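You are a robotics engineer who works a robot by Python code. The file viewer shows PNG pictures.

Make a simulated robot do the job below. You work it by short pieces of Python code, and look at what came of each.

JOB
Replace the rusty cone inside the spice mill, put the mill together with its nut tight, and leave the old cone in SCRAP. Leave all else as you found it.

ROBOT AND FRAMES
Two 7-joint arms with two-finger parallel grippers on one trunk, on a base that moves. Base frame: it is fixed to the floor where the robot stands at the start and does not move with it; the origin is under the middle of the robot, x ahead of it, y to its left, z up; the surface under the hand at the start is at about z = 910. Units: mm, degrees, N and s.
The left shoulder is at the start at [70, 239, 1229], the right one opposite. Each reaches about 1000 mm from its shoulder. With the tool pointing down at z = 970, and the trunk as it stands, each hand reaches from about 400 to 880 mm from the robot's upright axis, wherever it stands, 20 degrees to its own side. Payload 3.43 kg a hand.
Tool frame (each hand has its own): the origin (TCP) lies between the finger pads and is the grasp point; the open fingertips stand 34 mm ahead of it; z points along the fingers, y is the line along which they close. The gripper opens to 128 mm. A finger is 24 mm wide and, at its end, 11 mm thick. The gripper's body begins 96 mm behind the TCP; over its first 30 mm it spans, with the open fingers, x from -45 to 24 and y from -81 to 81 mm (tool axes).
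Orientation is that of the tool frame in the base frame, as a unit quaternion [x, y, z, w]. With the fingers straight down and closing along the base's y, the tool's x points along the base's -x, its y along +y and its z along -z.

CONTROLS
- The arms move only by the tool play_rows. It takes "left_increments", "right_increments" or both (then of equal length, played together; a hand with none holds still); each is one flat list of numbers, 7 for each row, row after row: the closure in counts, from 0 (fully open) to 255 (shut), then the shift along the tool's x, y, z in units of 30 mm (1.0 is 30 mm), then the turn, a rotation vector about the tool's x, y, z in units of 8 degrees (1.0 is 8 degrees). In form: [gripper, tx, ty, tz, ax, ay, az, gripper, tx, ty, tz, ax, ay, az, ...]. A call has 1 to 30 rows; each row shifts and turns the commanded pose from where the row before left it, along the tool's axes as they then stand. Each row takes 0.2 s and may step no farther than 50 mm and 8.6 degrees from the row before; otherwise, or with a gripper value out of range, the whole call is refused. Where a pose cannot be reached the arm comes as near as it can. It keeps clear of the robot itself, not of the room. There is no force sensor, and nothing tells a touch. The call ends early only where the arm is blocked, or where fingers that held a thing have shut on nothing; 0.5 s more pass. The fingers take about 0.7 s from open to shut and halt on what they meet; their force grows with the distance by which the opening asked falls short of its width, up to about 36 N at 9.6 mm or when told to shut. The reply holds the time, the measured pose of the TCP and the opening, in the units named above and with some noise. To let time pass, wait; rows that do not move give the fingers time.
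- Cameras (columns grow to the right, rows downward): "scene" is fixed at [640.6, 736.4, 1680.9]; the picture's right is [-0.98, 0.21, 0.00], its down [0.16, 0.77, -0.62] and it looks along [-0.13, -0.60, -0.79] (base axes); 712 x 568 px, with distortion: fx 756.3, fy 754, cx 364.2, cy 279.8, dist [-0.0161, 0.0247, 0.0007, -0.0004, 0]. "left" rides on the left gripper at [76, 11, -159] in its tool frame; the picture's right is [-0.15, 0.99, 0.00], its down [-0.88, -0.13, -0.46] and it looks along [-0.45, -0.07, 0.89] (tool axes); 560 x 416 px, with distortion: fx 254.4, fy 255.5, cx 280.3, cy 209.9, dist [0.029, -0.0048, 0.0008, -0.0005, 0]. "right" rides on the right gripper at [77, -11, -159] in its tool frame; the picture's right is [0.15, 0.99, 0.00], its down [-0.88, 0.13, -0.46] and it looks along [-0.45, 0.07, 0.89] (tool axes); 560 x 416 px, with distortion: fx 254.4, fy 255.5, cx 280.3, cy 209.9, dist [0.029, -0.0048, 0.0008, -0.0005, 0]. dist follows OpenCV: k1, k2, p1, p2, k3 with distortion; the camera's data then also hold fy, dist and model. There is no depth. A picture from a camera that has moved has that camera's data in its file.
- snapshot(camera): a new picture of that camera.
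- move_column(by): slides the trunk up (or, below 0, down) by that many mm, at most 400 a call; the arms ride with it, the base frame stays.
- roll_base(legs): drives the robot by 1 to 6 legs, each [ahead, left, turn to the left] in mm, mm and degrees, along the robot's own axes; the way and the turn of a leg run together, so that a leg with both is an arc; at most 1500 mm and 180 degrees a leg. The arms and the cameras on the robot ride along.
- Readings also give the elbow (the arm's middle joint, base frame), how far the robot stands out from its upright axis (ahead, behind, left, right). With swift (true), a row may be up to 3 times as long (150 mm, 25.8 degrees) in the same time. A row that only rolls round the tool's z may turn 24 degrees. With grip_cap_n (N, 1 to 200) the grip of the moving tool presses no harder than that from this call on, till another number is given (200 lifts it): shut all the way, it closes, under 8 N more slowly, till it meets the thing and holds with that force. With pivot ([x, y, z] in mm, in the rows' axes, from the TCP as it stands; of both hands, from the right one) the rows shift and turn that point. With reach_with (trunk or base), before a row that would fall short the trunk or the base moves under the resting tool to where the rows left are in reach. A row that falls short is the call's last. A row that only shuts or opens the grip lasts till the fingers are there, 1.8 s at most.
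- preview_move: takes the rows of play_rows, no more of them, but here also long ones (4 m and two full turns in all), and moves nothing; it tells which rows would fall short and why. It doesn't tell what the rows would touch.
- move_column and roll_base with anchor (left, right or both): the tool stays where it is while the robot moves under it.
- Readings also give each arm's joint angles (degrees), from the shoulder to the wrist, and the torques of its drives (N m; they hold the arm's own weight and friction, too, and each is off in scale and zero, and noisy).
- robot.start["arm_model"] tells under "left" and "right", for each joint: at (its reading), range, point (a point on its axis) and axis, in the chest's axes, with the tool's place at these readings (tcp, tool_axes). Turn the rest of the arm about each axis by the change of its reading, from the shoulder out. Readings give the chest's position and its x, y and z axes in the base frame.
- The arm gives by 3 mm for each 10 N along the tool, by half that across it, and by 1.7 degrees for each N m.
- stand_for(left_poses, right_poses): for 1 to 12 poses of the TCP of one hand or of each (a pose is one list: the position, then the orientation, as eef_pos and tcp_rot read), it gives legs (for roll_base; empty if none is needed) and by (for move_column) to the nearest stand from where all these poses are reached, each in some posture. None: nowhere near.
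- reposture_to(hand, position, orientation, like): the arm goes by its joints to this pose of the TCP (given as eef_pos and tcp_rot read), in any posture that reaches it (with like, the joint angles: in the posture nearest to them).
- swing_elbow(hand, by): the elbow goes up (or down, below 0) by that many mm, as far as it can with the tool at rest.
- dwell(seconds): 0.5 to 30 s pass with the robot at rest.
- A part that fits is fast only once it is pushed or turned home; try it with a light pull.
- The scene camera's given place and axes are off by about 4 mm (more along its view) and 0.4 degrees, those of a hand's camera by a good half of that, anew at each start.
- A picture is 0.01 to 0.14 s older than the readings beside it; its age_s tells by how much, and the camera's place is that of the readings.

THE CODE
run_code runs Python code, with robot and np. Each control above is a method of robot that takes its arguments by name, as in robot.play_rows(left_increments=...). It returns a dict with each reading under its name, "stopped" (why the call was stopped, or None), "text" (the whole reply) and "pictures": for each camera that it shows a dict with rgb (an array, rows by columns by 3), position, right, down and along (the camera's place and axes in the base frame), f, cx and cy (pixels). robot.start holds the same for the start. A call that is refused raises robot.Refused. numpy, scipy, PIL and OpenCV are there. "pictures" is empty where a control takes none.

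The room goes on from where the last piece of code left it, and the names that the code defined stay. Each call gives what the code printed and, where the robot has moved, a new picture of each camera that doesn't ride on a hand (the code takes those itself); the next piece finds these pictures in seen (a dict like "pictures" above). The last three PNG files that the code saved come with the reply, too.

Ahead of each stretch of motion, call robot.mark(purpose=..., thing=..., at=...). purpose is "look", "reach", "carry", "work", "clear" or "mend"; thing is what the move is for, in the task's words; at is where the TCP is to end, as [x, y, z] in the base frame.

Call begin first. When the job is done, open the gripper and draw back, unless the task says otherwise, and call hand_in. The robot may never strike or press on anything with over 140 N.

Request:
begin()

```text
The code runs in /workdir/runs/start0.
clock: 0.0
left_eef_pos: [440.5, 461.1, 1198.8]
left_tcp_rot: [-0.001, 1.0, 0.0, 0.0]
left_finger_gap: 128.2
left_joint angles: [-7.6, 120.2, 18.3, 114.8, 120.8, -85.4, 30.5]
left_joint torques: [10.55, 17.58, 10.95, -4.98, -0.04, -0.14, -0.11]
left_elbow: [130.8, 604.1, 1448.7]
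right_eef_pos: [594.6, 98.0, 1256.1]
right_tcp_rot: [0.0, 1.0, -0.001, -0.001]
right_finger_gap: 127.8
right_joint angles: [109.5, -1.2, -76.6, 67.9, -76.1, 108.6, -106.3]
right_joint torques: [19.82, 4.04, 11.64, -1.57, 0.19, 0.01, -0.01]
right_elbow: [468.3, -199.5, 1376.5]
trunk travel left (down, up): [-709.0, 231.0]
robot x, y, heading: [3.1, 0.7, 0.0]
stands out: [644.0, 299.0, 695.0, 299.0]
chest position: [4.5, 2.5, 1228.4]
chest axes: [[1.0, 0.0, -0.0035], [0.0, 1.0, -0.0022], [0.0035, 0.0022, 1.0]]
at 0 s; pictures: scene
```

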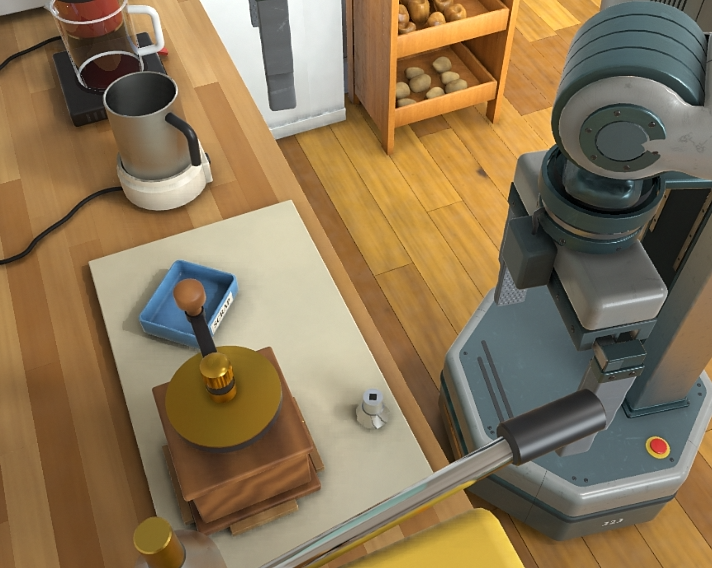

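```python
from PIL import Image
import cv2
print(robot.start.keys())
print(robot.start['arm_model'])
def save(p,name,s=1):
    im=Image.fromarray(p['rgb'])
    if s!=1: im=im.resize((int(im.width*s),int(im.height*s)),Image.LANCZOS)
    im.save(name)
P={}
for c in ['scene','left','right']:
    r=robot.snapshot(camera=c)
    P[c]=r['pictures'][c]
    print({k:v for k,v in P[c].items() if k!='rgb'})
    save(P[c],c+'.png',2)
print(r['text'])
```

```text
dict_keys(['stopped', 'text', 'clock', 'left_eef_pos', 'left_tcp_rot', 'left_finger_gap', 'left_joint angles', 'left_joint torques', 'left_elbow', 'right_eef_pos', 'right_tcp_rot', 'right_finger_gap', 'right_joint angles', 'right_joint torques', 'right_elbow', 'trunk travel left (down, up)', 'robot x, y, heading', 'stands out', 'chest position', 'chest axes', 'pictures', 'arm_model'])
{'left': {'at': [-7.56, 120.24, 18.26, 114.76, 120.84, -85.38, 30.51], 'range': [[-66.0, 170.0], [-23.0, 147.0], [-147.0, 147.0], [2.0, 144.0], [-164.0, 164.0], [-115.0, 115.0], [-172.0, 172.0]], 'point': [[65.6, 160.6, 0.9], [65.6, 236.8, 1.1], [73.9, 347.7, 65.5], [125.1, 601.3, 220.7], [233.0, 570.3, 229.2], [429.8, 454.7, 211.6], [430.1, 454.9, 156.6]], 'axis': [[0.0, -1.0, -0.0022], [0.9918, 0.0003, -0.1281], [-0.0645, -0.8628, -0.5014], [0.2056, 0.4801, -0.8528], [-0.8598, 0.5049, 0.077], [-0.5068, -0.862, -0.0064], [-0.0064, -0.0037, 1.0]], 'slides': [False, False, False, False, False, False, False], 'tcp': [431.3, 455.6, -24.4], 'tool_axes': [[-1.0, -0.001, -0.0064], [-0.001, 1.0, 0.0037], [0.0064, 0.0037, -1.0]]}, 'right': {'at': [109.46, -1.17, -76.62, 67.94, -76.12, 108.64, -106.3], 'range': [[-66.0, 170.0], [-23.0, 147.0], [-147.0, 147.0], [2.0, 144.0], [-164.0, 164.0], [-115.0, 115.0], [-172.0, 172.0]], 'point': [[65.6, -165.9, 0.2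], [65.6, -242.1, 0.1], [186.6, -239.6, 43.3], [465.8, -201.9, 151.2], [523.9, -115.4, 193.6], [584.4, 92.5, 267.8], [584.7, 92.7, 212.8]], 'axis': [[0.0, -1.0, -0.0022], [0.3365, 0.002, -0.9417], [0.9415, 0.0197, 0.3365], [-0.3229, -0.2334, 0.9172], [0.264, 0.9084, 0.3241], [-0.9598, 0.2807, -0.0049], [0.006, 0.0031, -1.0]], 'slides': [False, False, False, False, False, False, False], 'tcp': [585.8, 93.3, 31.8], 'tool_axes': [[-1.0, 0.0, -0.006], [0.0, 1.0, 0.0031], [0.006, 0.0031, -1.0]]}}
{'position': array([ 640.6,  736.4, 1680.9]), 'right': array([-0.9783,  0.2073,  0.    ]), 'down': array([ 0.1631,  0.7696, -0.6174]), 'along': array([-0.128 , -0.6039, -0.7867]), 'f': 756.3, 'cx': 364.2, 'cy': 279.8, 'fy': 754.0, 'dist': array([-0.0161,  0.0247,  0.0007, -0.0004,  0.    ]), 'model': 'radial', 'age_s': 0.096}
{'position': array([ 364.1,  471.1, 1357.1]), 'right': array([ 0.1459,  0.9893, -0.0017]), 'down': array([ 0.8812, -0.1292,  0.4548]), 'along': array([ 0.4498, -0.0679, -0.8906]), 'f': 254.4, 'cx': 280.3, 'cy': 209.9, 'fy': 255.5, 'dist': array([ 0.029 , -0.0048,  0.0008, -0.0005,  0.    ]), 'model': 'radial', 'age_s': 0.027}
{'position': array([ 518.8,   88.2, 1414.7]), 'right': array([-1.464e-01,  9.892e-01,  6.000e-04]), 'down': array([0.8806, 0.1302, 0.4556]), 'along': array([ 0.4506,  0.0673, -0.8902]), 'f': 254.4, 'cx': 280.3, 'cy': 209.9, 'fy': 255.5, 'dist': array([ 0.029 , -0.0048,  0.0008, -0.0005,  0.    ]), 'model': 'radial', 'age_s': 0.031}
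taken
at 0 s; pictures: scene.png, left.png, right.png
```

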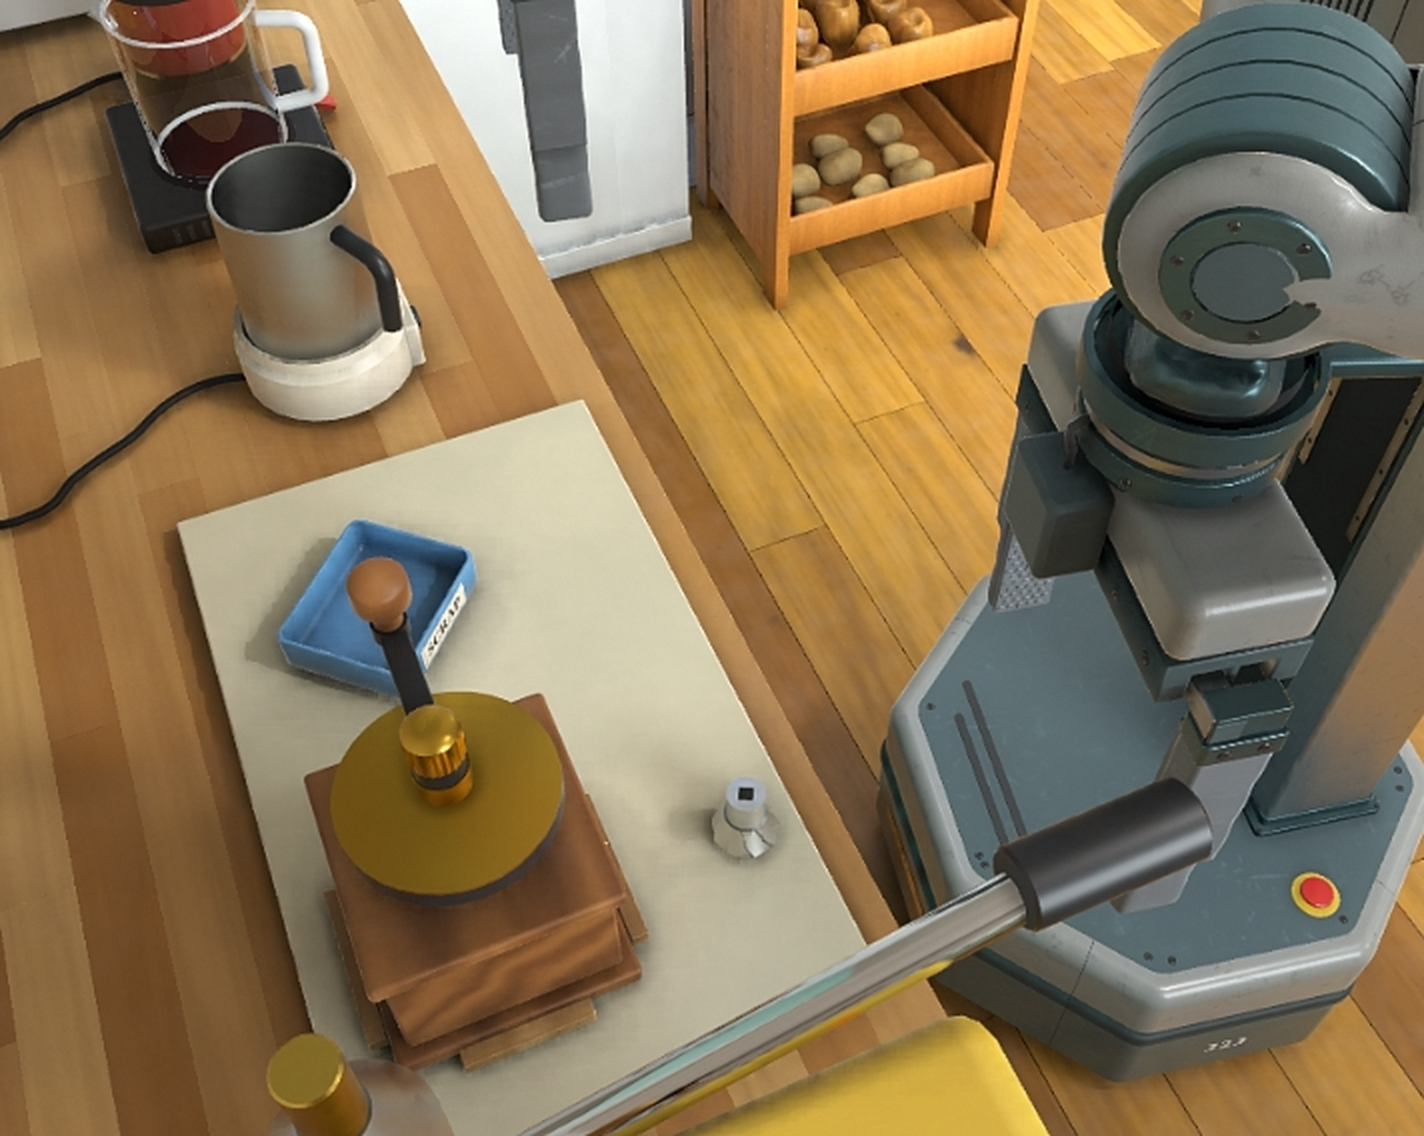

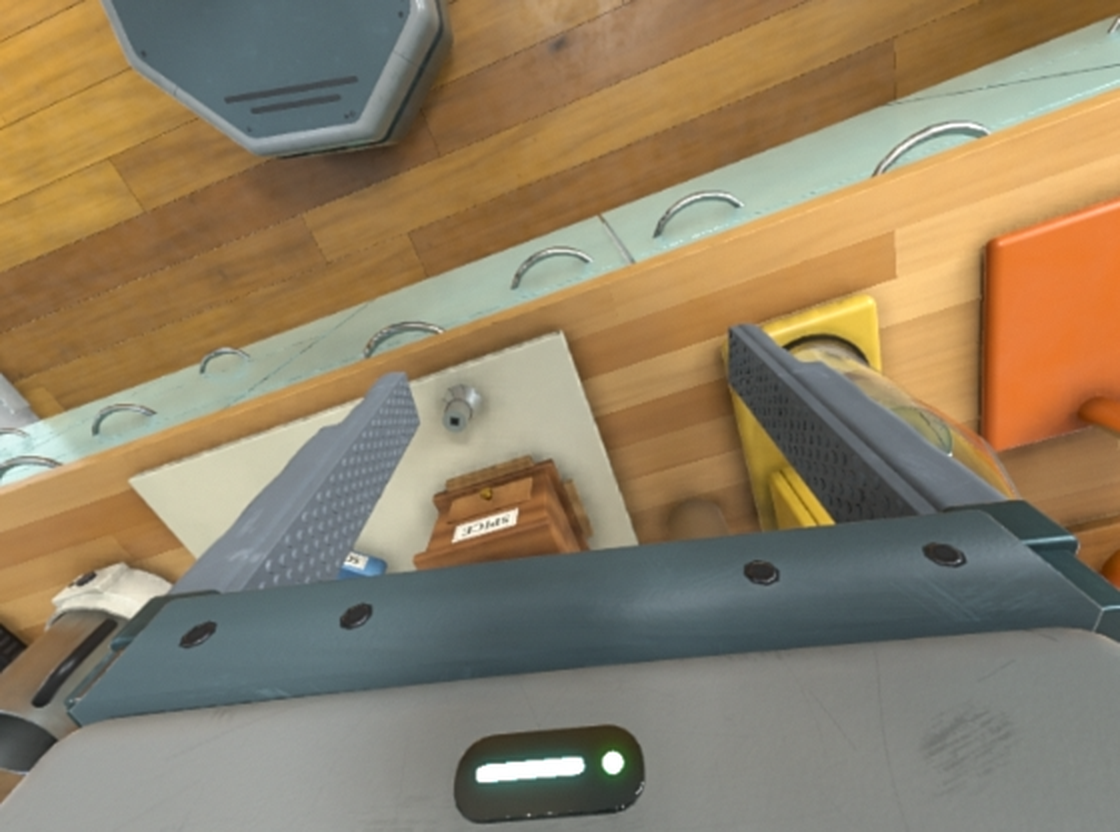

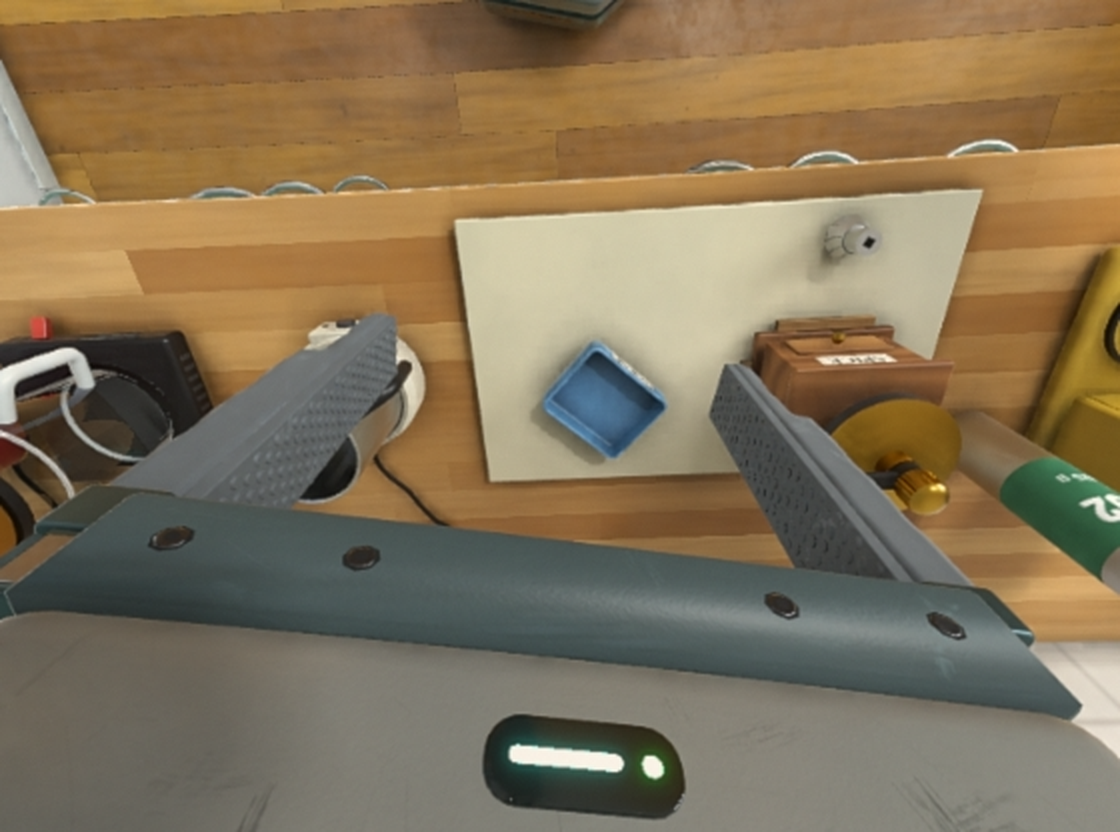

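```python
from scipy.spatial.transform import Rotation as Rot
def K(p): return np.array([[p['f'],0,p['cx']],[0,p['fy'],p['cy']],[0,0,1.]])
def Rc(p):
    M=np.array([p['right'],p['down'],p['along']]); U,_,V=np.linalg.svd(M); return U@V
def ray(p,u,v):
    x=cv2.undistortPoints(np.array([[[u,v]]],float),K(p),np.array(p['dist'],float))[0,0]
    d=Rc(p).T@np.array([x[0],x[1],1]); return np.array(p['position'],float),d/np.linalg.norm(d)
def onz(p,u,v,z):
    o,d=ray(p,u,v); return o+d*(z-o[2])/d[2]
def proj(p,X):
    X=np.atleast_2d(np.array(X,float)); Xc=(X-p['position'])@Rc(p).T
    return cv2.projectPoints(Xc,np.zeros(3),np.zeros(3),K(p),np.array(p['dist'],float))[0][:,0]
def tri(*obs):
    A=np.zeros((3,3));b=np.zeros(3);rs=[]
    for p,u,v in obs:
        o,d=ray(p,u,v);M=np.eye(3)-np.outer(d,d);A+=M;b+=M@o;rs.append((M,o))
    X=np.linalg.solve(A,b); return X.round(1),[round(float(np.linalg.norm(M@(X-o))),1) for M,o in rs]
def crop(p,x0,y0,x1,y1,s,name,grid=0,pts=None):
    from PIL import ImageDraw
    im=Image.fromarray(p['rgb']).crop((x0,y0,x1,y1)).resize(((x1-x0)*s,(y1-y0)*s),Image.BICUBIC)
    d=ImageDraw.Draw(im)
    if grid:
        for x in range((x0//grid+1)*grid,x1,grid):
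            X=(x-x0+.5)*s; d.line([(X,0),(X,8)],fill='red'); d.text((X+2,8),str(x),fill='red')
        for y in range((y0//grid+1)*grid,y1,grid):
            Y=(y-y0+.5)*s; d.line([(0,Y),(8,Y)],fill='red'); d.text((10,Y-4),str(y),fill='red')
    if pts is not None:
        for u,v in pts:
            X=(u-x0+.5)*s;Y=(v-y0+.5)*s; d.ellipse([X-1.5,Y-1.5,X+1.5,Y+1.5],fill=(0,255,0))
    im.save(name)
crop(P['scene'],130,250,350,550,4,'a.png',20)
crop(P['right'],360,90,560,290,6,'b.png',20)
crop(P['scene'],340,375,410,445,12,'c.png',10)
```

```text
at 0 s; pictures: a.png, b.png, c.png
```

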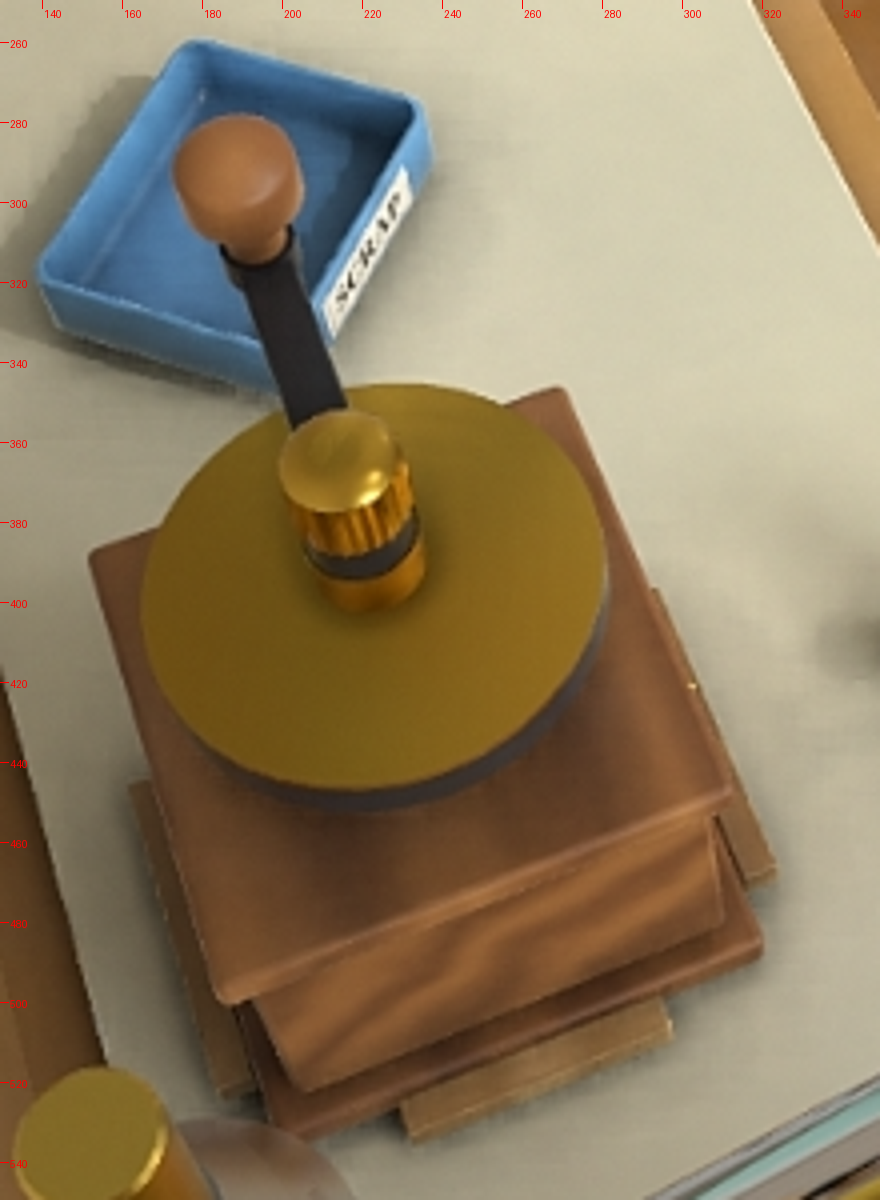

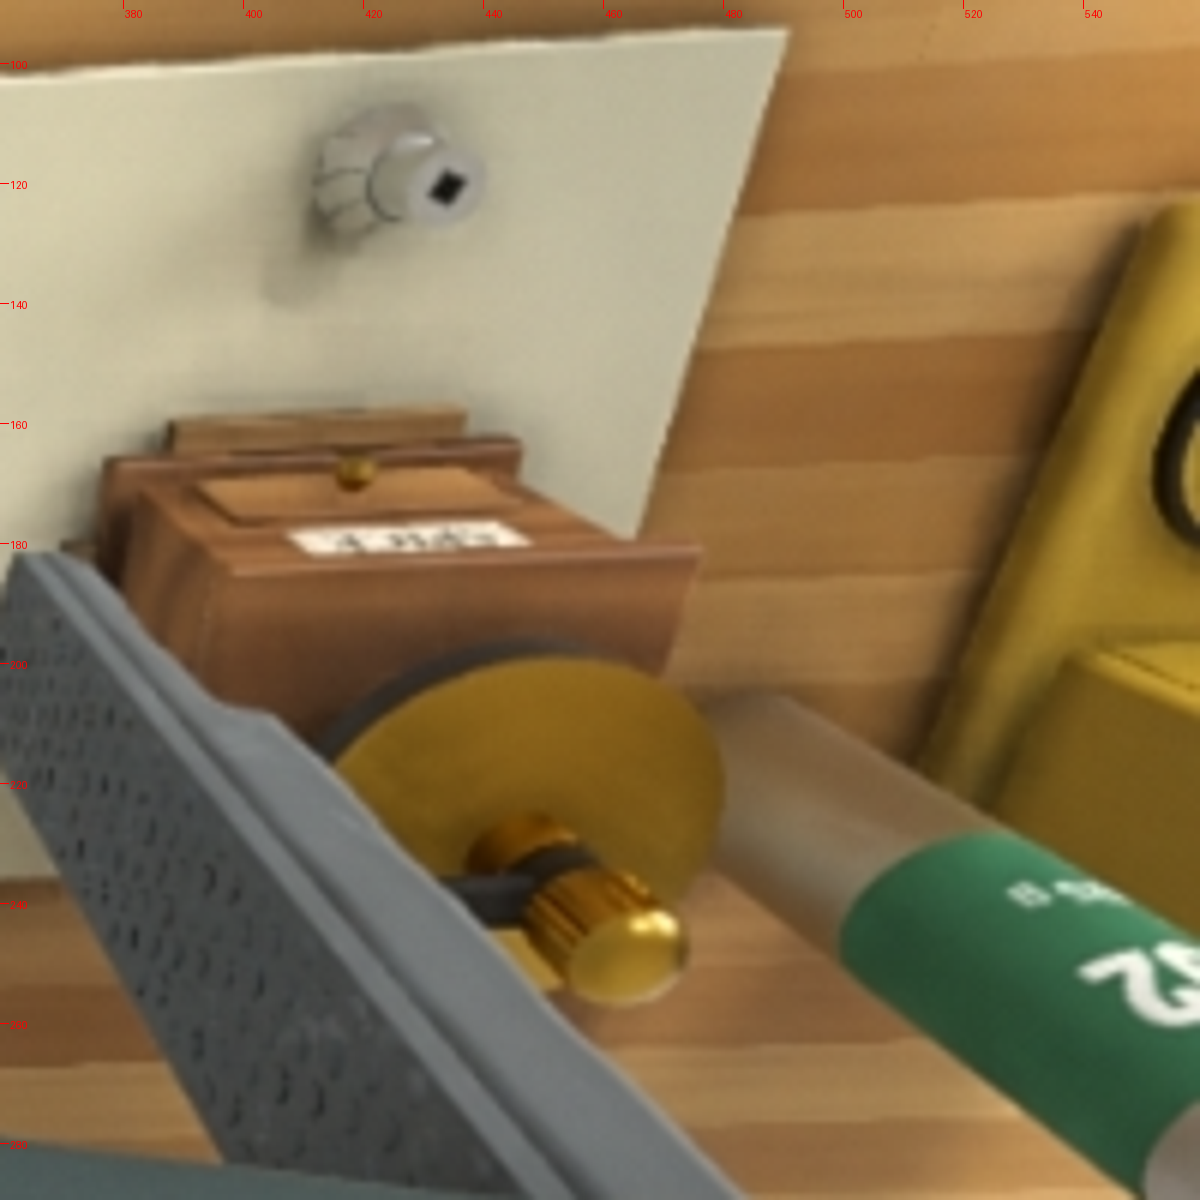

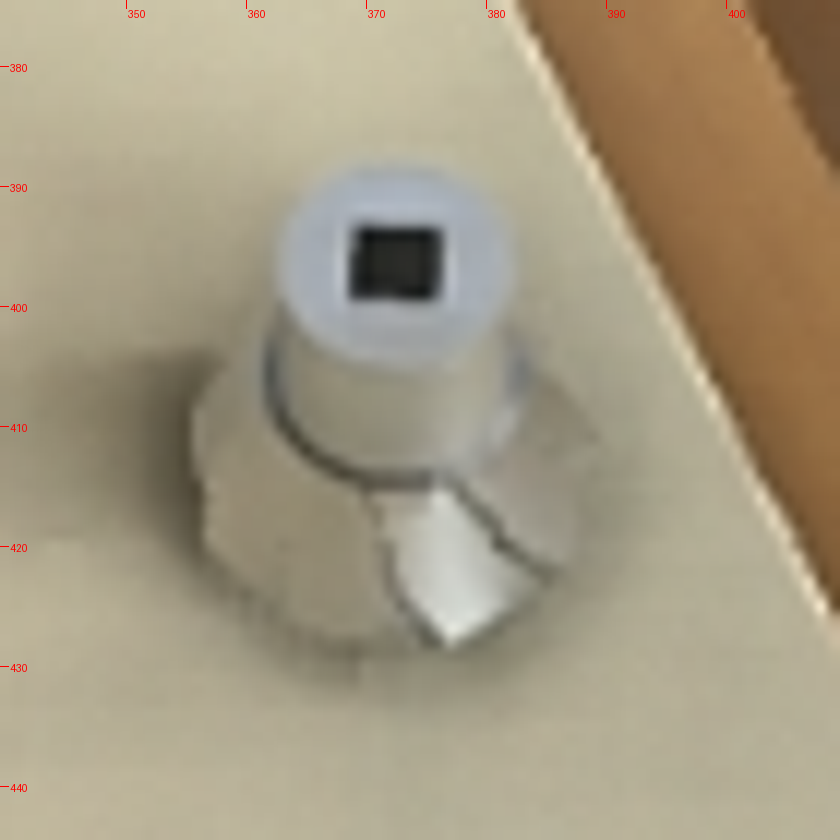

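```python
S0,L0,R0=P['scene'],P['left'],P['right']
crop(L0,170,150,330,310,7,'a.png',20)
print('cone top',tri((S0,372.5,396.3),(R0,434,120.6),(L0,227.5,210.5)))
print('cone top SR',tri((S0,372.5,396.3),(R0,434,120.6)))
print('nut top',tri((S0,215,364.5),(R0,464,248.5)))
print('mat corner near-right',tri((S0,291.3,200),(R0,227,110),(L0,64.5,239.5)))
print('mat corner far-right',tri((S0,88.5,261.5),(R0,244.5,240.5)))
print('mat corner near-left',tri((R0,491,94.5),(L0,281,166)))
print('mill top corner near-left',tri((S0,312.5,447),(R0,476.5,180.5)))
print('mill top corner near-right',tri((S0,270,346),(R0,397,184.5),(L0,207,280)))
print('tray corners',tri((S0,177,260),(R0,272,202)),tri((S0,234,274),(R0,297,171)),tri((S0,139.5,317),(R0,306,229)))
print('cone base',onz(S0,372,414,912))
```

```text
cone top (array([546.9, 349.5, 969.7]), [3.1, 3.3, 2.7])
cone top SR (array([546.4, 347.9, 970.3]), [2.8, 2.8])
nut top (array([ 692.7,  371.8, 1120.1]), [2.7, 2.7])
mat corner near-right (array([5.851e+02, 7.000e-01, 9.247e+02]), [3.5, 2.8, 2.1])
mat corner far-right (array([859. ,  54.4, 925.2]), [2.3, 2.3])
mat corner near-left (array([494.3, 451.3, 928.9]), [2.0, 2.0])
mill top corner near-left (array([ 620.2,  419.9, 1026.1]), [2.8, 2.8])
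mill top corner near-right (array([ 645.4,  300.3, 1024.1]), [3.0, 2.7, 2.6])
tray corners (array([740.6, 102.7, 955.2]), [4.0, 4.0]) (array([671.5, 140.6, 955.8]), [5.8, 5.8]) (array([789.7, 182.1, 957.1]), [2.5, 2.5])
cone base [547.06722525 337.78762467 912.        ]
at 0 s; pictures: a.png
```

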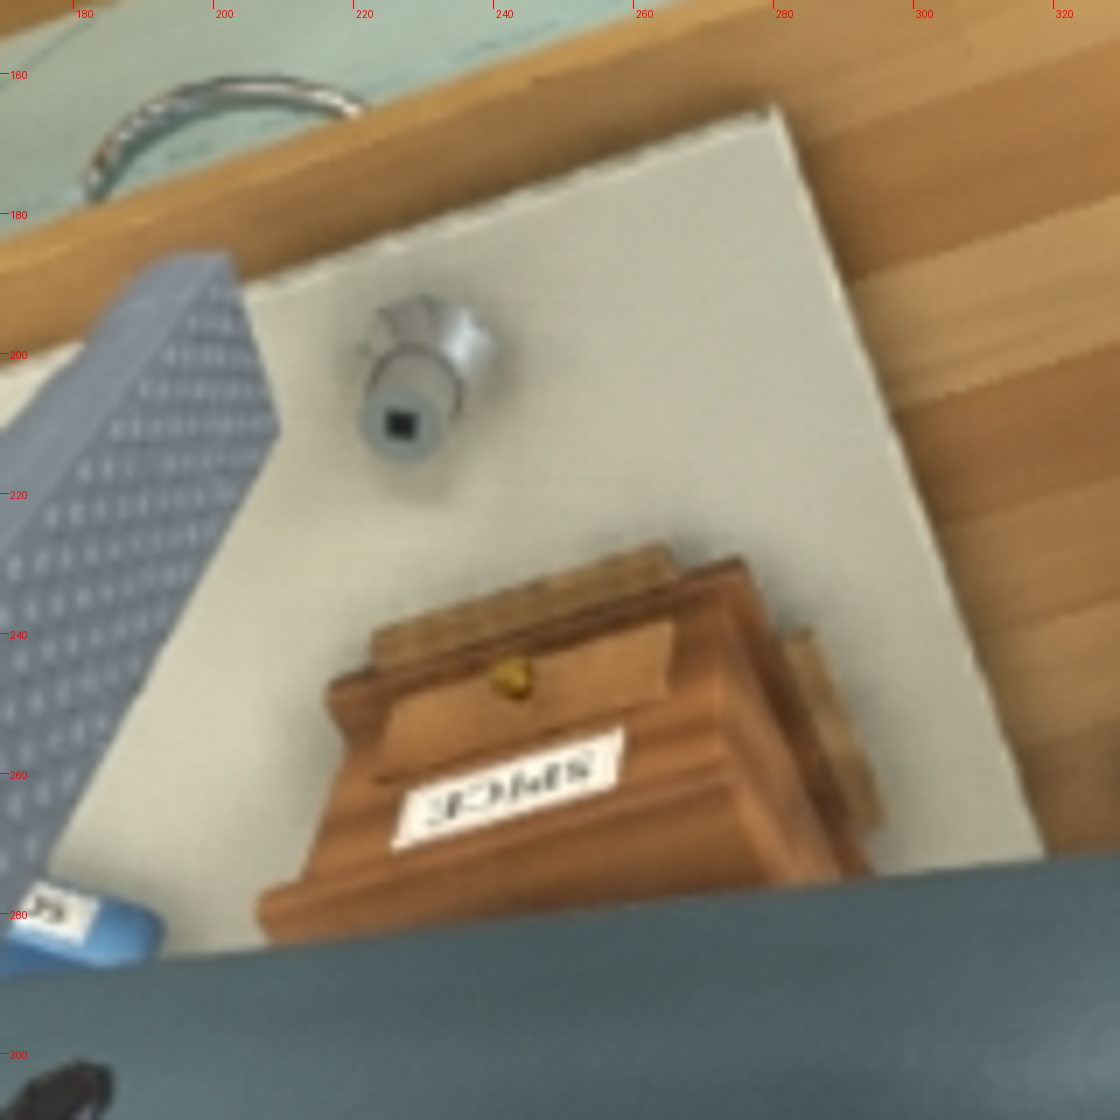

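```python
for i in range(4):
    r=robot.snapshot(camera='left'); p=r['pictures']['left']; print(r.keys(),p['position'],p['along'],p['right'])
print('knob base',onz(S0,195,311,1104),'knob top',[onz(S0,189,288,z).round() for z in (1130,1140,1150)])
print('bottle',[onz(S0,152,535,z).round() for z in (1150,1200,1250)], onz(R0,485,218,922))
for d in (300,350,400,450,500):
    o,v=ray(S0,598,408); X=o+v*d/(v@S0['along']); o,v2=ray(S0,510,445); X2=o+v2*d/(v2@S0['along']); print(d,X.round(),proj(L0,X).round(),X2.round(),proj(L0,X2).round())

DOWN=Rot.from_quat([0,1,0,0])
def Ry(yaw): return Rot.from_euler('z',yaw,degrees=True)*DOWN
def gcount(gap): return float(np.clip(255*(1-gap/128.),0,255))
cmd={h:[np.array(robot.start[h+'_eef_pos'],float),Rot.from_quat(robot.start[h+'_tcp_rot']),0.] for h in('left','right')}
yawc={'left':0.,'right':0.}
def rows_for(h,poses):
    p,R,_=cmd[h]; out=[]
    for q,Q,g in poses:
        t=R.inv().apply(np.array(q,float)-p)/30; a=(R.inv()*Q).as_rotvec(degrees=True)/8
        out+= [float(g)]+[float(x) for x in t]+[float(x) for x in a]; p,R=np.array(q,float),Q
    return out
def path(h,wps,step=40,dyaw=8.3):
    # wps: (pos,yaw,gripcount[,step]); straight pieces
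    p=cmd[h][0].copy(); y=yawc[h]; g=cmd[h][2]; out=[]
    for w in wps:
        q=np.array(w[0],float); st=w[3] if len(w)>3 else step
        n=max(1,int(np.ceil(np.linalg.norm(q-p)/st-1e-6)),int(np.ceil(abs(w[1]-y)/dyaw-1e-6)))
        for i in range(1,n+1):
            s=i/n; out.append((p+(q-p)*s,y+(w[1]-y)*s,g+(w[2]-g)*s))
        p,y,g=q,w[1],w[2]
    return out
def yaw_of(q):
    x=Rot.from_quat(q).apply([-1,0,0]); return np.degrees(np.arctan2(x[1],x[0]))
LOG=[]
def show(r,h='left'):
    z=Rot.from_quat(r[h+'_tcp_rot']).apply([0,0,1])
    print('t',r['clock'],'stop',r['stopped'],'pos',r[h+'_eef_pos'],'err',(np.array(r[h+'_eef_pos'])-cmd[h][0]).round(1),'yaw %.1f'%yaw_of(r[h+'_tcp_rot']),'tilt',np.degrees(z[:2]).round(2),'gap',r[h+'_finger_gap'])
    print('  j',r[h+'_joint angles'],'tq',r[h+'_joint torques'],'elb',r[h+'_elbow'],'chest',r['chest position'])
def play(h,pp,quiet=False,**kw):
    global last
    assert len(pp)<=30,len(pp)
    poses=[(p,Ry(y),g) for p,y,g in pp]
    r=robot.play_rows(**{h+'_increments':rows_for(h,poses)},**kw)
    cmd[h]=[np.array(poses[-1][0],float),poses[-1][1],poses[-1][2]]; yawc[h]=pp[-1][1]
    last=r; LOG.append((cmd[h][0].copy(),yawc[h],{k:v for k,v in r.items() if k!='pictures'}))
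    if not quiet: show(r,h)
    if r['stopped']: print(r['text'])
    return r
def prev(h,pp):
    r=robot.preview_move(**{h+'_increments':rows_for(h,[(p,Ry(y),g) for p,y,g in pp])}); print(r['text']); return r
pp=path('left',[((570,385,1215),-50,100),((693,372,1190),-170,gcount(56))])
print(len(pp)); r=prev('left',pp); print(r.keys())
```

```text
dict_keys(['stopped', 'text', 'taken', 'pictures']) [ 364.1  471.1 1357.1] [ 0.4498 -0.0679 -0.8906] [ 0.1459  0.9893 -0.0017]
dict_keys(['stopped', 'text', 'taken', 'pictures']) [ 364.1  471.1 1357.1] [ 0.4498 -0.0679 -0.8906] [ 0.1459  0.9893 -0.0017]
dict_keys(['stopped', 'text', 'taken', 'pictures']) [ 364.1  471.1 1357.1] [ 0.4498 -0.0679 -0.8906] [ 0.1459  0.9893 -0.0017]
dict_keys(['stopped', 'text', 'taken', 'pictures']) [ 364.1  471.1 1357.1] [ 0.4498 -0.0679 -0.8906] [ 0.1459  0.9893 -0.0017]
knob base [ 710.00172106  297.09470519 1104.        ] knob top [array([ 710.,  289., 1130.]), array([ 709.,  298., 1140.]), array([ 708.,  306., 1150.])]
bottle [array([ 748.,  522., 1150.]), array([ 738.,  543., 1200.]), array([ 728.,  563., 1250.])] [722.22106092 569.41373553 922.        ]
300 [ 520.  614. 1413.] [[-4133938. -3656433.]] [ 556.  618. 1404.] [[-12012. -12027.]]
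350 [ 499.  593. 1369.] [[278. 214.]] [ 542.  598. 1358.] [[768. 669.]]
400 [ 479.  573. 1324.] [[700. 474.]] [ 528.  578. 1312.] [[604. 486.]]
450 [ 459.  552. 1280.] [[512. 304.]] [ 514.  559. 1266.] [[478. 355.]]
500 [ 439.  532. 1235.] [[413. 215.]] [ 500.  539. 1220.] [[405. 280.]]
22
every row is in reach
dict_keys(['stopped', 'text', 'every row is in reach', 'pictures'])
at 0 s; pictures: scene
```

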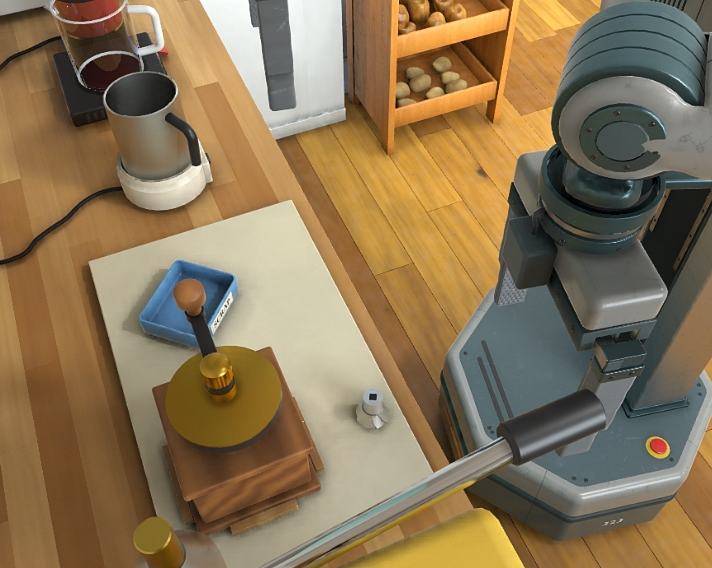

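```python
from scipy.interpolate import CubicSpline
def curve(h,pts,yaw,g,n=None,step=40,dyaw=8.3,g0=None):
    # smooth Bezier through control points pts (from the commanded pose), even spacing
    C=np.array([cmd[h][0]]+[np.array(p,float) for p in pts])
    from math import comb
    t=np.linspace(0,1,400)[:,None]; m=len(C)-1
    B=sum(comb(m,i)*t**i*(1-t)**(m-i)*C[i] for i in range(m+1))
    s=np.r_[0,np.cumsum(np.linalg.norm(np.diff(B,axis=0),axis=1))]
    y0=yawc[h]; g0=cmd[h][2] if g0 is None else g0
    if n is None: n=max(1,int(np.ceil(s[-1]/step)),int(np.ceil(abs(yaw-y0)/dyaw)))
    return [(np.array([np.interp(s[-1]*i/n,s,B[:,k]) for k in range(3)]),y0+(yaw-y0)*i/n,g0+(g-g0)*i/n) for i in range(1,n+1)]
PICS={}
def snap(name,cam='left',n=1):
    ps=[robot.snapshot(camera=cam)['pictures'][cam] for i in range(n)]
    p=dict(ps[-1])
    if n>1: p['rgb']=np.clip(np.mean([q['rgb'] for q in ps],axis=0)+.5,0,255).astype(np.uint8)
    p['cmd']=(cmd['left'][0].copy(),yawc['left']); p['read']=(np.array(last['left_eef_pos']),np.array(last['left_tcp_rot']),last['left_finger_gap'])
    PICS[name]=p; return p
robot.mark(purpose='reach',thing='nut',at=[693,372,1137])
pp=curve('left',[(455,375,1210),(610,365,1215)],-66,gcount(100))
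print([(p.round(),round(y)) for p,y,g in pp])
r=play('left',pp)
L1=snap('L1',n=3); S1=snap('S1','scene'); R1=snap('R1','right'); save(L1,'a.png',2)
```

```text
[(array([ 448.,  436., 1202.]), -8), (array([ 463.,  415., 1205.]), -16), (array([ 484.,  398., 1208.]), -25), (array([ 507.,  386., 1210.]), -33), (array([ 532.,  377., 1212.]), -41), (array([ 558.,  371., 1213.]), -50), (array([ 584.,  367., 1214.]), -58), (array([ 610.,  365., 1215.]), -66)]
t 2.4 stop None pos [608.1, 363.6, 1218.8] err [-1.9 -1.4  3.8] yaw -66.2 tilt [ 0.   -0.41] gap 99.7
  j [-39.0, 138.0, 43.1, 89.5, 125.6, -83.9, -35.9] tq [18.93, 10.77, 10.42, -5.61, -0.02, -0.03, 0.06] elb [297.3, 511.5, 1475.1] chest [5.0, 2.1, 1228.4]
at 2 s; pictures: scene, a.png
```

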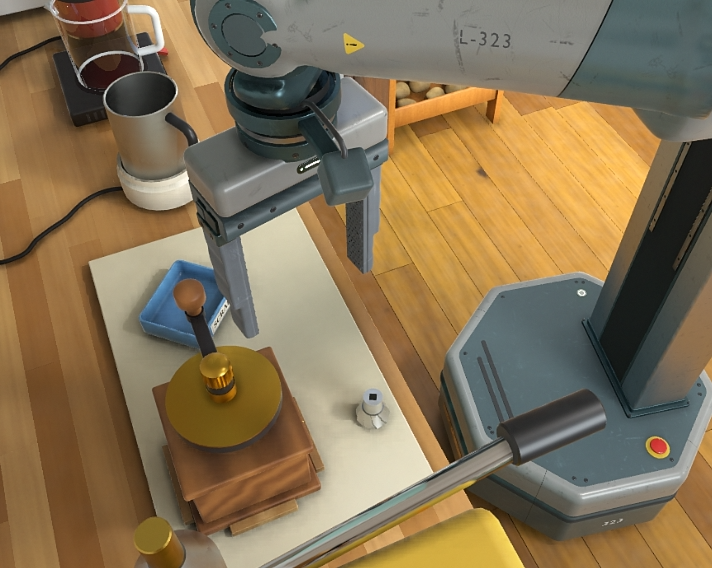

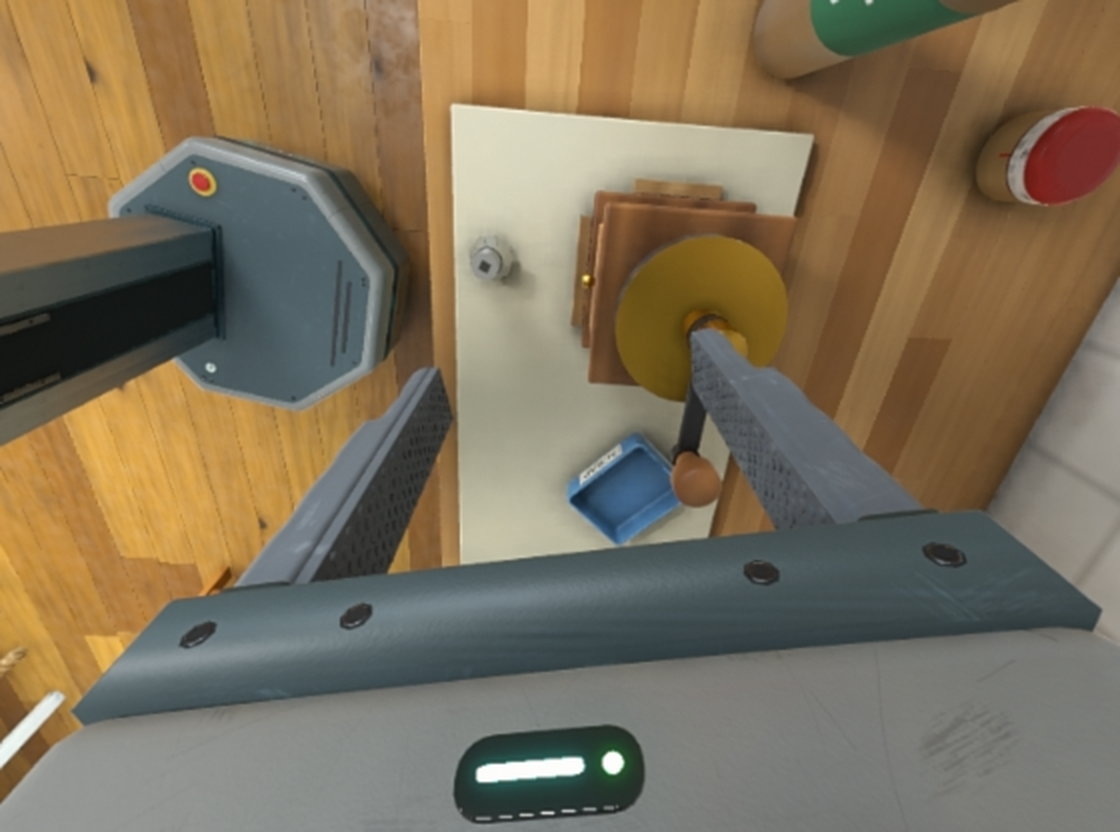

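```python
# camera mount from the start picture
R00=Rot.from_quat(robot.start['left_tcp_rot']); p00=np.array(robot.start['left_eef_pos'])
Mc=Rc(L0)@R00.as_matrix(); tc=R00.inv().apply(L0['position']-p00); print(Mc.round(4),tc)
def tcp_of(p):
    Rm=Rc(p).T@Mc; return p['position']-Rm@tc,Rot.from_matrix(Rm)
def tshow(p):
    t,R=tcp_of(p); print('tcp by camera',t.round(2),'yaw %.2f'%yaw_of(R.as_quat()),'tilt',np.degrees(R.apply([0,0,1])[:2]).round(2))
tshow(L1)
print(last['text'])
pp=curve('left',[(670,366,1215),(693,372,1190)],-170,gcount(60))
r=play('left',pp)
L2=snap('L2',n=3); S2=snap('S2','scene'); R2=snap('R2','right'); save(L2,'a.png',2); tshow(L2)
```

```text
[[-0.1479  0.989   0.0017]
 [-0.8809 -0.1309 -0.4548]
 [-0.4496 -0.0688  0.8906]] [  76.37984722   10.15277985 -158.3       ]
tcp by camera [ 611.14  362.71 1219.49] yaw -66.11 tilt [ 0.11 -0.27]
clock: 2.4
left_eef_pos: [608.1, 363.6, 1218.8]
left_tcp_rot: [0.546, 0.838, -0.003, 0.002]
left_finger_gap: 99.7
left_joint angles: [-39.0, 138.0, 43.1, 89.5, 125.6, -83.9, -35.9]
left_joint torques: [18.93, 10.77, 10.42, -5.61, -0.02, -0.03, 0.06]
left_elbow: [297.3, 511.5, 1475.1]
right_eef_pos: [594.6, 98.7, 1255.7]
right_tcp_rot: [0.0, 1.0, -0.001, -0.001]
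right_finger_gap: 127.8
right_joint angles: [109.5, -1.2, -76.6, 68.0, -76.0, 108.7, -106.2]
right_joint torques: [18.7, 2.97, 10.82, -2.12, 0.12, -0.16, 0.0]
right_elbow: [468.9, -195.1, 1377.8]
left joints allow a turn about the tool's z of: [140.0, -210.0]
trunk travel left (down, up): [-709.0, 231.0]
robot x, y, heading: [3.1, 0.7, 0.0]
stands out: [678.0, 299.0, 600.0, 299.0]
chest position: [5.0, 2.1, 1228.4]
chest axes: [[1.0, 0.0, -0.0039], [0.0, 1.0, -0.0018], [0.0039, 0.0018, 1.0]]
t 6.5 stop None pos [690.5, 367.6, 1190.3] err [-2.5 -4.4  0.3] yaw -170.1 tilt [-0.09 -0.24] gap 60.4
  j [-56.1, 140.9, 59.0, 71.7, 116.9, -90.7, -144.3] tq [25.35, 5.73, 11.03, -4.07, 0.08, -0.04, 0.03] elb [368.2, 486.7, 1411.8] chest [4.4, 1.9, 1229.8]
tcp by camera [ 692.85  366.45 1190.91] yaw -169.91 tilt [-0.21 -0.42]
at 7 s; pictures: scene, a.png
```

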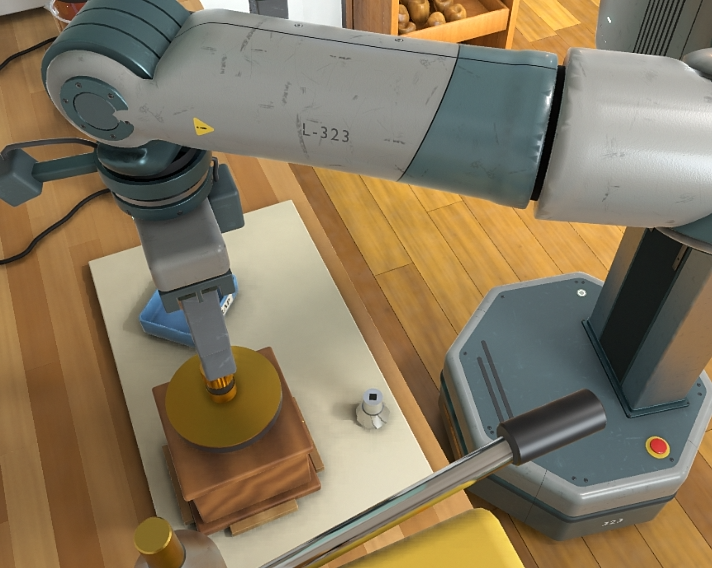

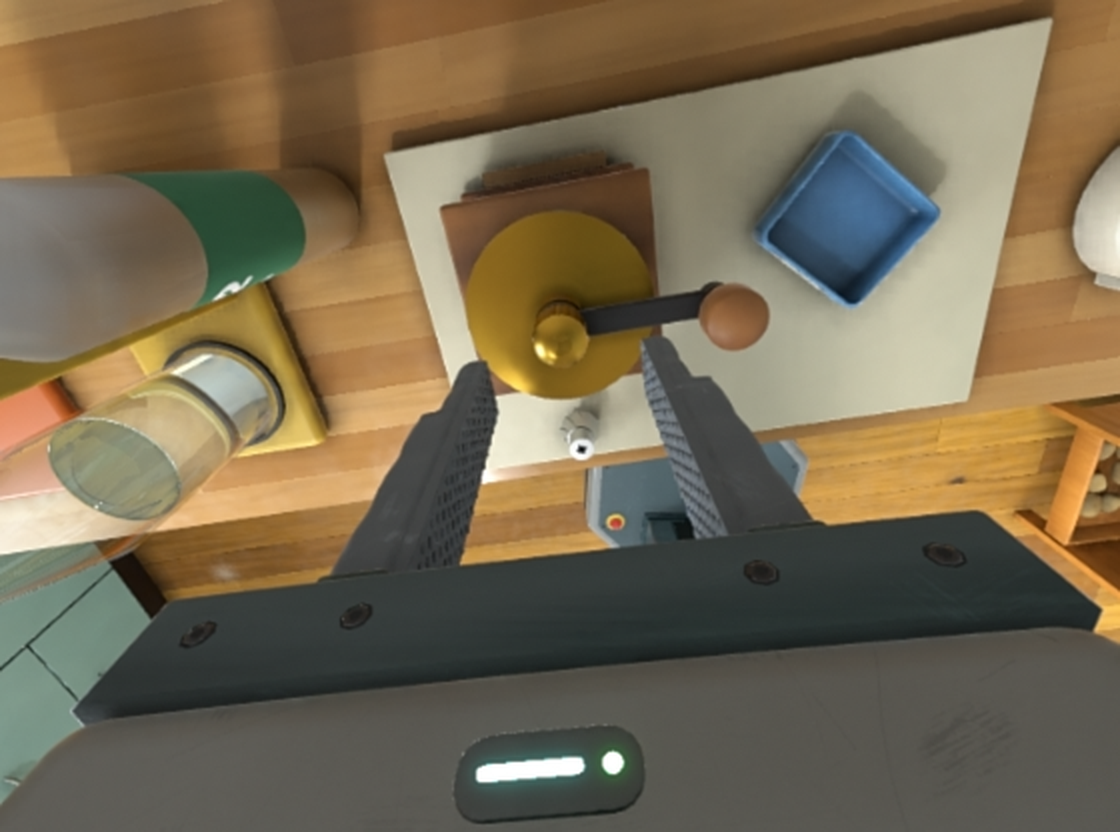

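```python
r=robot.snapshot(camera='left'); tshow(r['pictures']['left']); print(r['taken'])
r=robot.dwell(seconds=0.5); show(r); last=r
r=robot.snapshot(camera='left'); tshow(r['pictures']['left'])
print(last['text'])
```

```text
tcp by camera [ 692.85  366.45 1190.91] yaw -169.91 tilt [-0.21 -0.42]

t 7.0 stop None pos [690.2, 367.9, 1190.3] err [-2.8 -4.1  0.3] yaw -170.1 tilt [-0.09 -0.24] gap 60.4
  j [-56.1, 140.9, 58.9, 71.8, 116.9, -90.7, -144.3] tq [24.06, 6.15, 10.62, -4.39, 0.05, 0.01, -0.07] elb [368.2, 486.7, 1411.8] chest [4.4, 2.0, 1229.8]
tcp by camera [ 692.51  366.7  1190.93] yaw -169.90 tilt [-0.22 -0.44]
clock: 7.0
left_eef_pos: [690.2, 367.9, 1190.3]
left_tcp_rot: [0.996, 0.086, -0.001, 0.002]
left_finger_gap: 60.4
left_joint angles: [-56.1, 140.9, 58.9, 71.8, 116.9, -90.7, -144.3]
left_joint torques: [24.06, 6.15, 10.62, -4.39, 0.05, 0.01, -0.07]
left_elbow: [368.2, 486.7, 1411.8]
right_eef_pos: [593.7, 98.2, 1255.9]
right_tcp_rot: [0.0, 1.0, -0.001, -0.001]
right_finger_gap: 127.8
right_joint angles: [109.5, -1.2, -76.6, 68.1, -76.0, 108.7, -106.1]
right_joint torques: [19.31, 2.73, 10.99, -1.31, 0.08, 0.03, 0.14]
right_elbow: [468.9, -195.1, 1377.8]
trunk travel left (down, up): [-709.0, 231.0]
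robot x, y, heading: [3.1, 0.7, 0.0]
stands out: [792.0, 299.0, 575.0, 299.0]
chest position: [4.4, 2.0, 1229.8]
chest axes: [[1.0, 0.0, -0.0047], [0.0, 1.0, -0.0017], [0.0047, 0.0017, 1.0]]
at 7 s; pictures: scene
```

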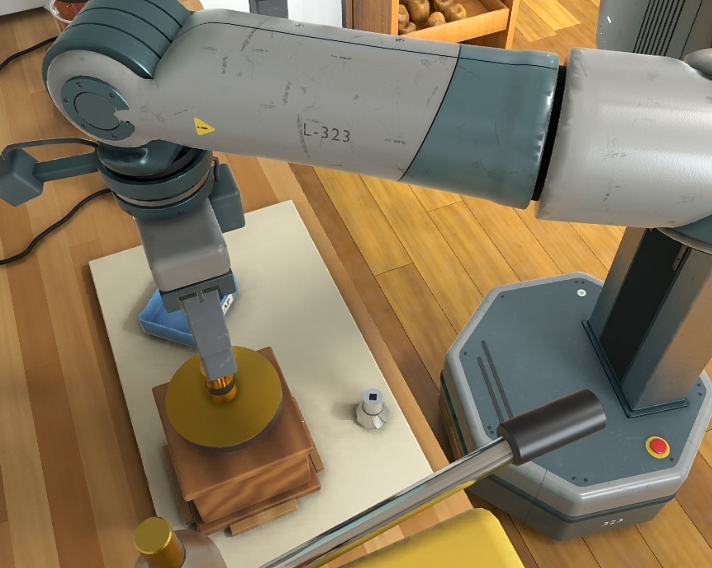

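```python
L2b=snap('L2b',n=3)
L0['read']=(p00,np.array(robot.start['left_tcp_rot']),128.2)
for p in (L0,L1,L2,L2b):
    R=Rot.from_quat(p['read'][1]); print(p['position'],p['read'][0],p['read'][1],R.inv().apply(p['position']-p['read'][0]).round(2),(Rc(p)@R.as_matrix()).round(4).ravel())
print(robot.start['pictures'].keys())
for p in (R0,R1,R2): print(p['position'],p['along'],p['right'])
crop(L2b,180,60,400,250,6,'a.png',20)
crop(L1,215,40,415,280,5,'b.png',20)
save(R2,'c.png',2)
```

```text
[ 364.1  471.1 1357.1] [ 440.5  461.1 1198.8] [-0.001  1.     0.     0.   ] [  76.38   10.15 -158.3 ] [-0.1479  0.989   0.0017 -0.8809 -0.1309 -0.4548 -0.4496 -0.0688  0.8906]
[ 589.2  437.4 1377.4] [ 608.1  363.6 1218.8] [ 0.546  0.838 -0.003  0.002] [  74.09   12.07 -159.13] [-1.469e-01  9.892e-01 -7.000e-04 -8.818e-01 -1.312e-01 -4.531e-01
 -4.482e-01 -6.600e-02  8.915e-01]
[ 770.4  371.  1348.9] [ 690.5  367.6 1190.3] [ 0.996  0.086 -0.001  0.002] [  78.93   10.95 -158.74] [-0.1441  0.9896 -0.0014 -0.8802 -0.1289 -0.4567 -0.4521 -0.0645  0.8896]
[ 770.1  371.3 1348.9] [ 690.2  367.9 1190.3] [ 0.996  0.086 -0.001  0.002] [  78.93   10.95 -158.74] [-0.1439  0.9896 -0.0017 -0.8802 -0.1288 -0.4569 -0.4523 -0.0643  0.8895]
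dict_keys(['scene', 'right', 'left'])
[ 518.8   88.2 1414.7] [ 0.4506  0.0673 -0.8902] [-1.464e-01  9.892e-01  6.000e-04]
[ 518.3   88.4 1415.6] [ 0.4499  0.0651 -0.8907] [-0.1461  0.9893 -0.0015]
[ 518.3   88.5 1415. ] [ 0.449   0.0653 -0.8912] [-0.1465  0.9892 -0.0013]
at 7 s; pictures: a.png, b.png, c.png
```

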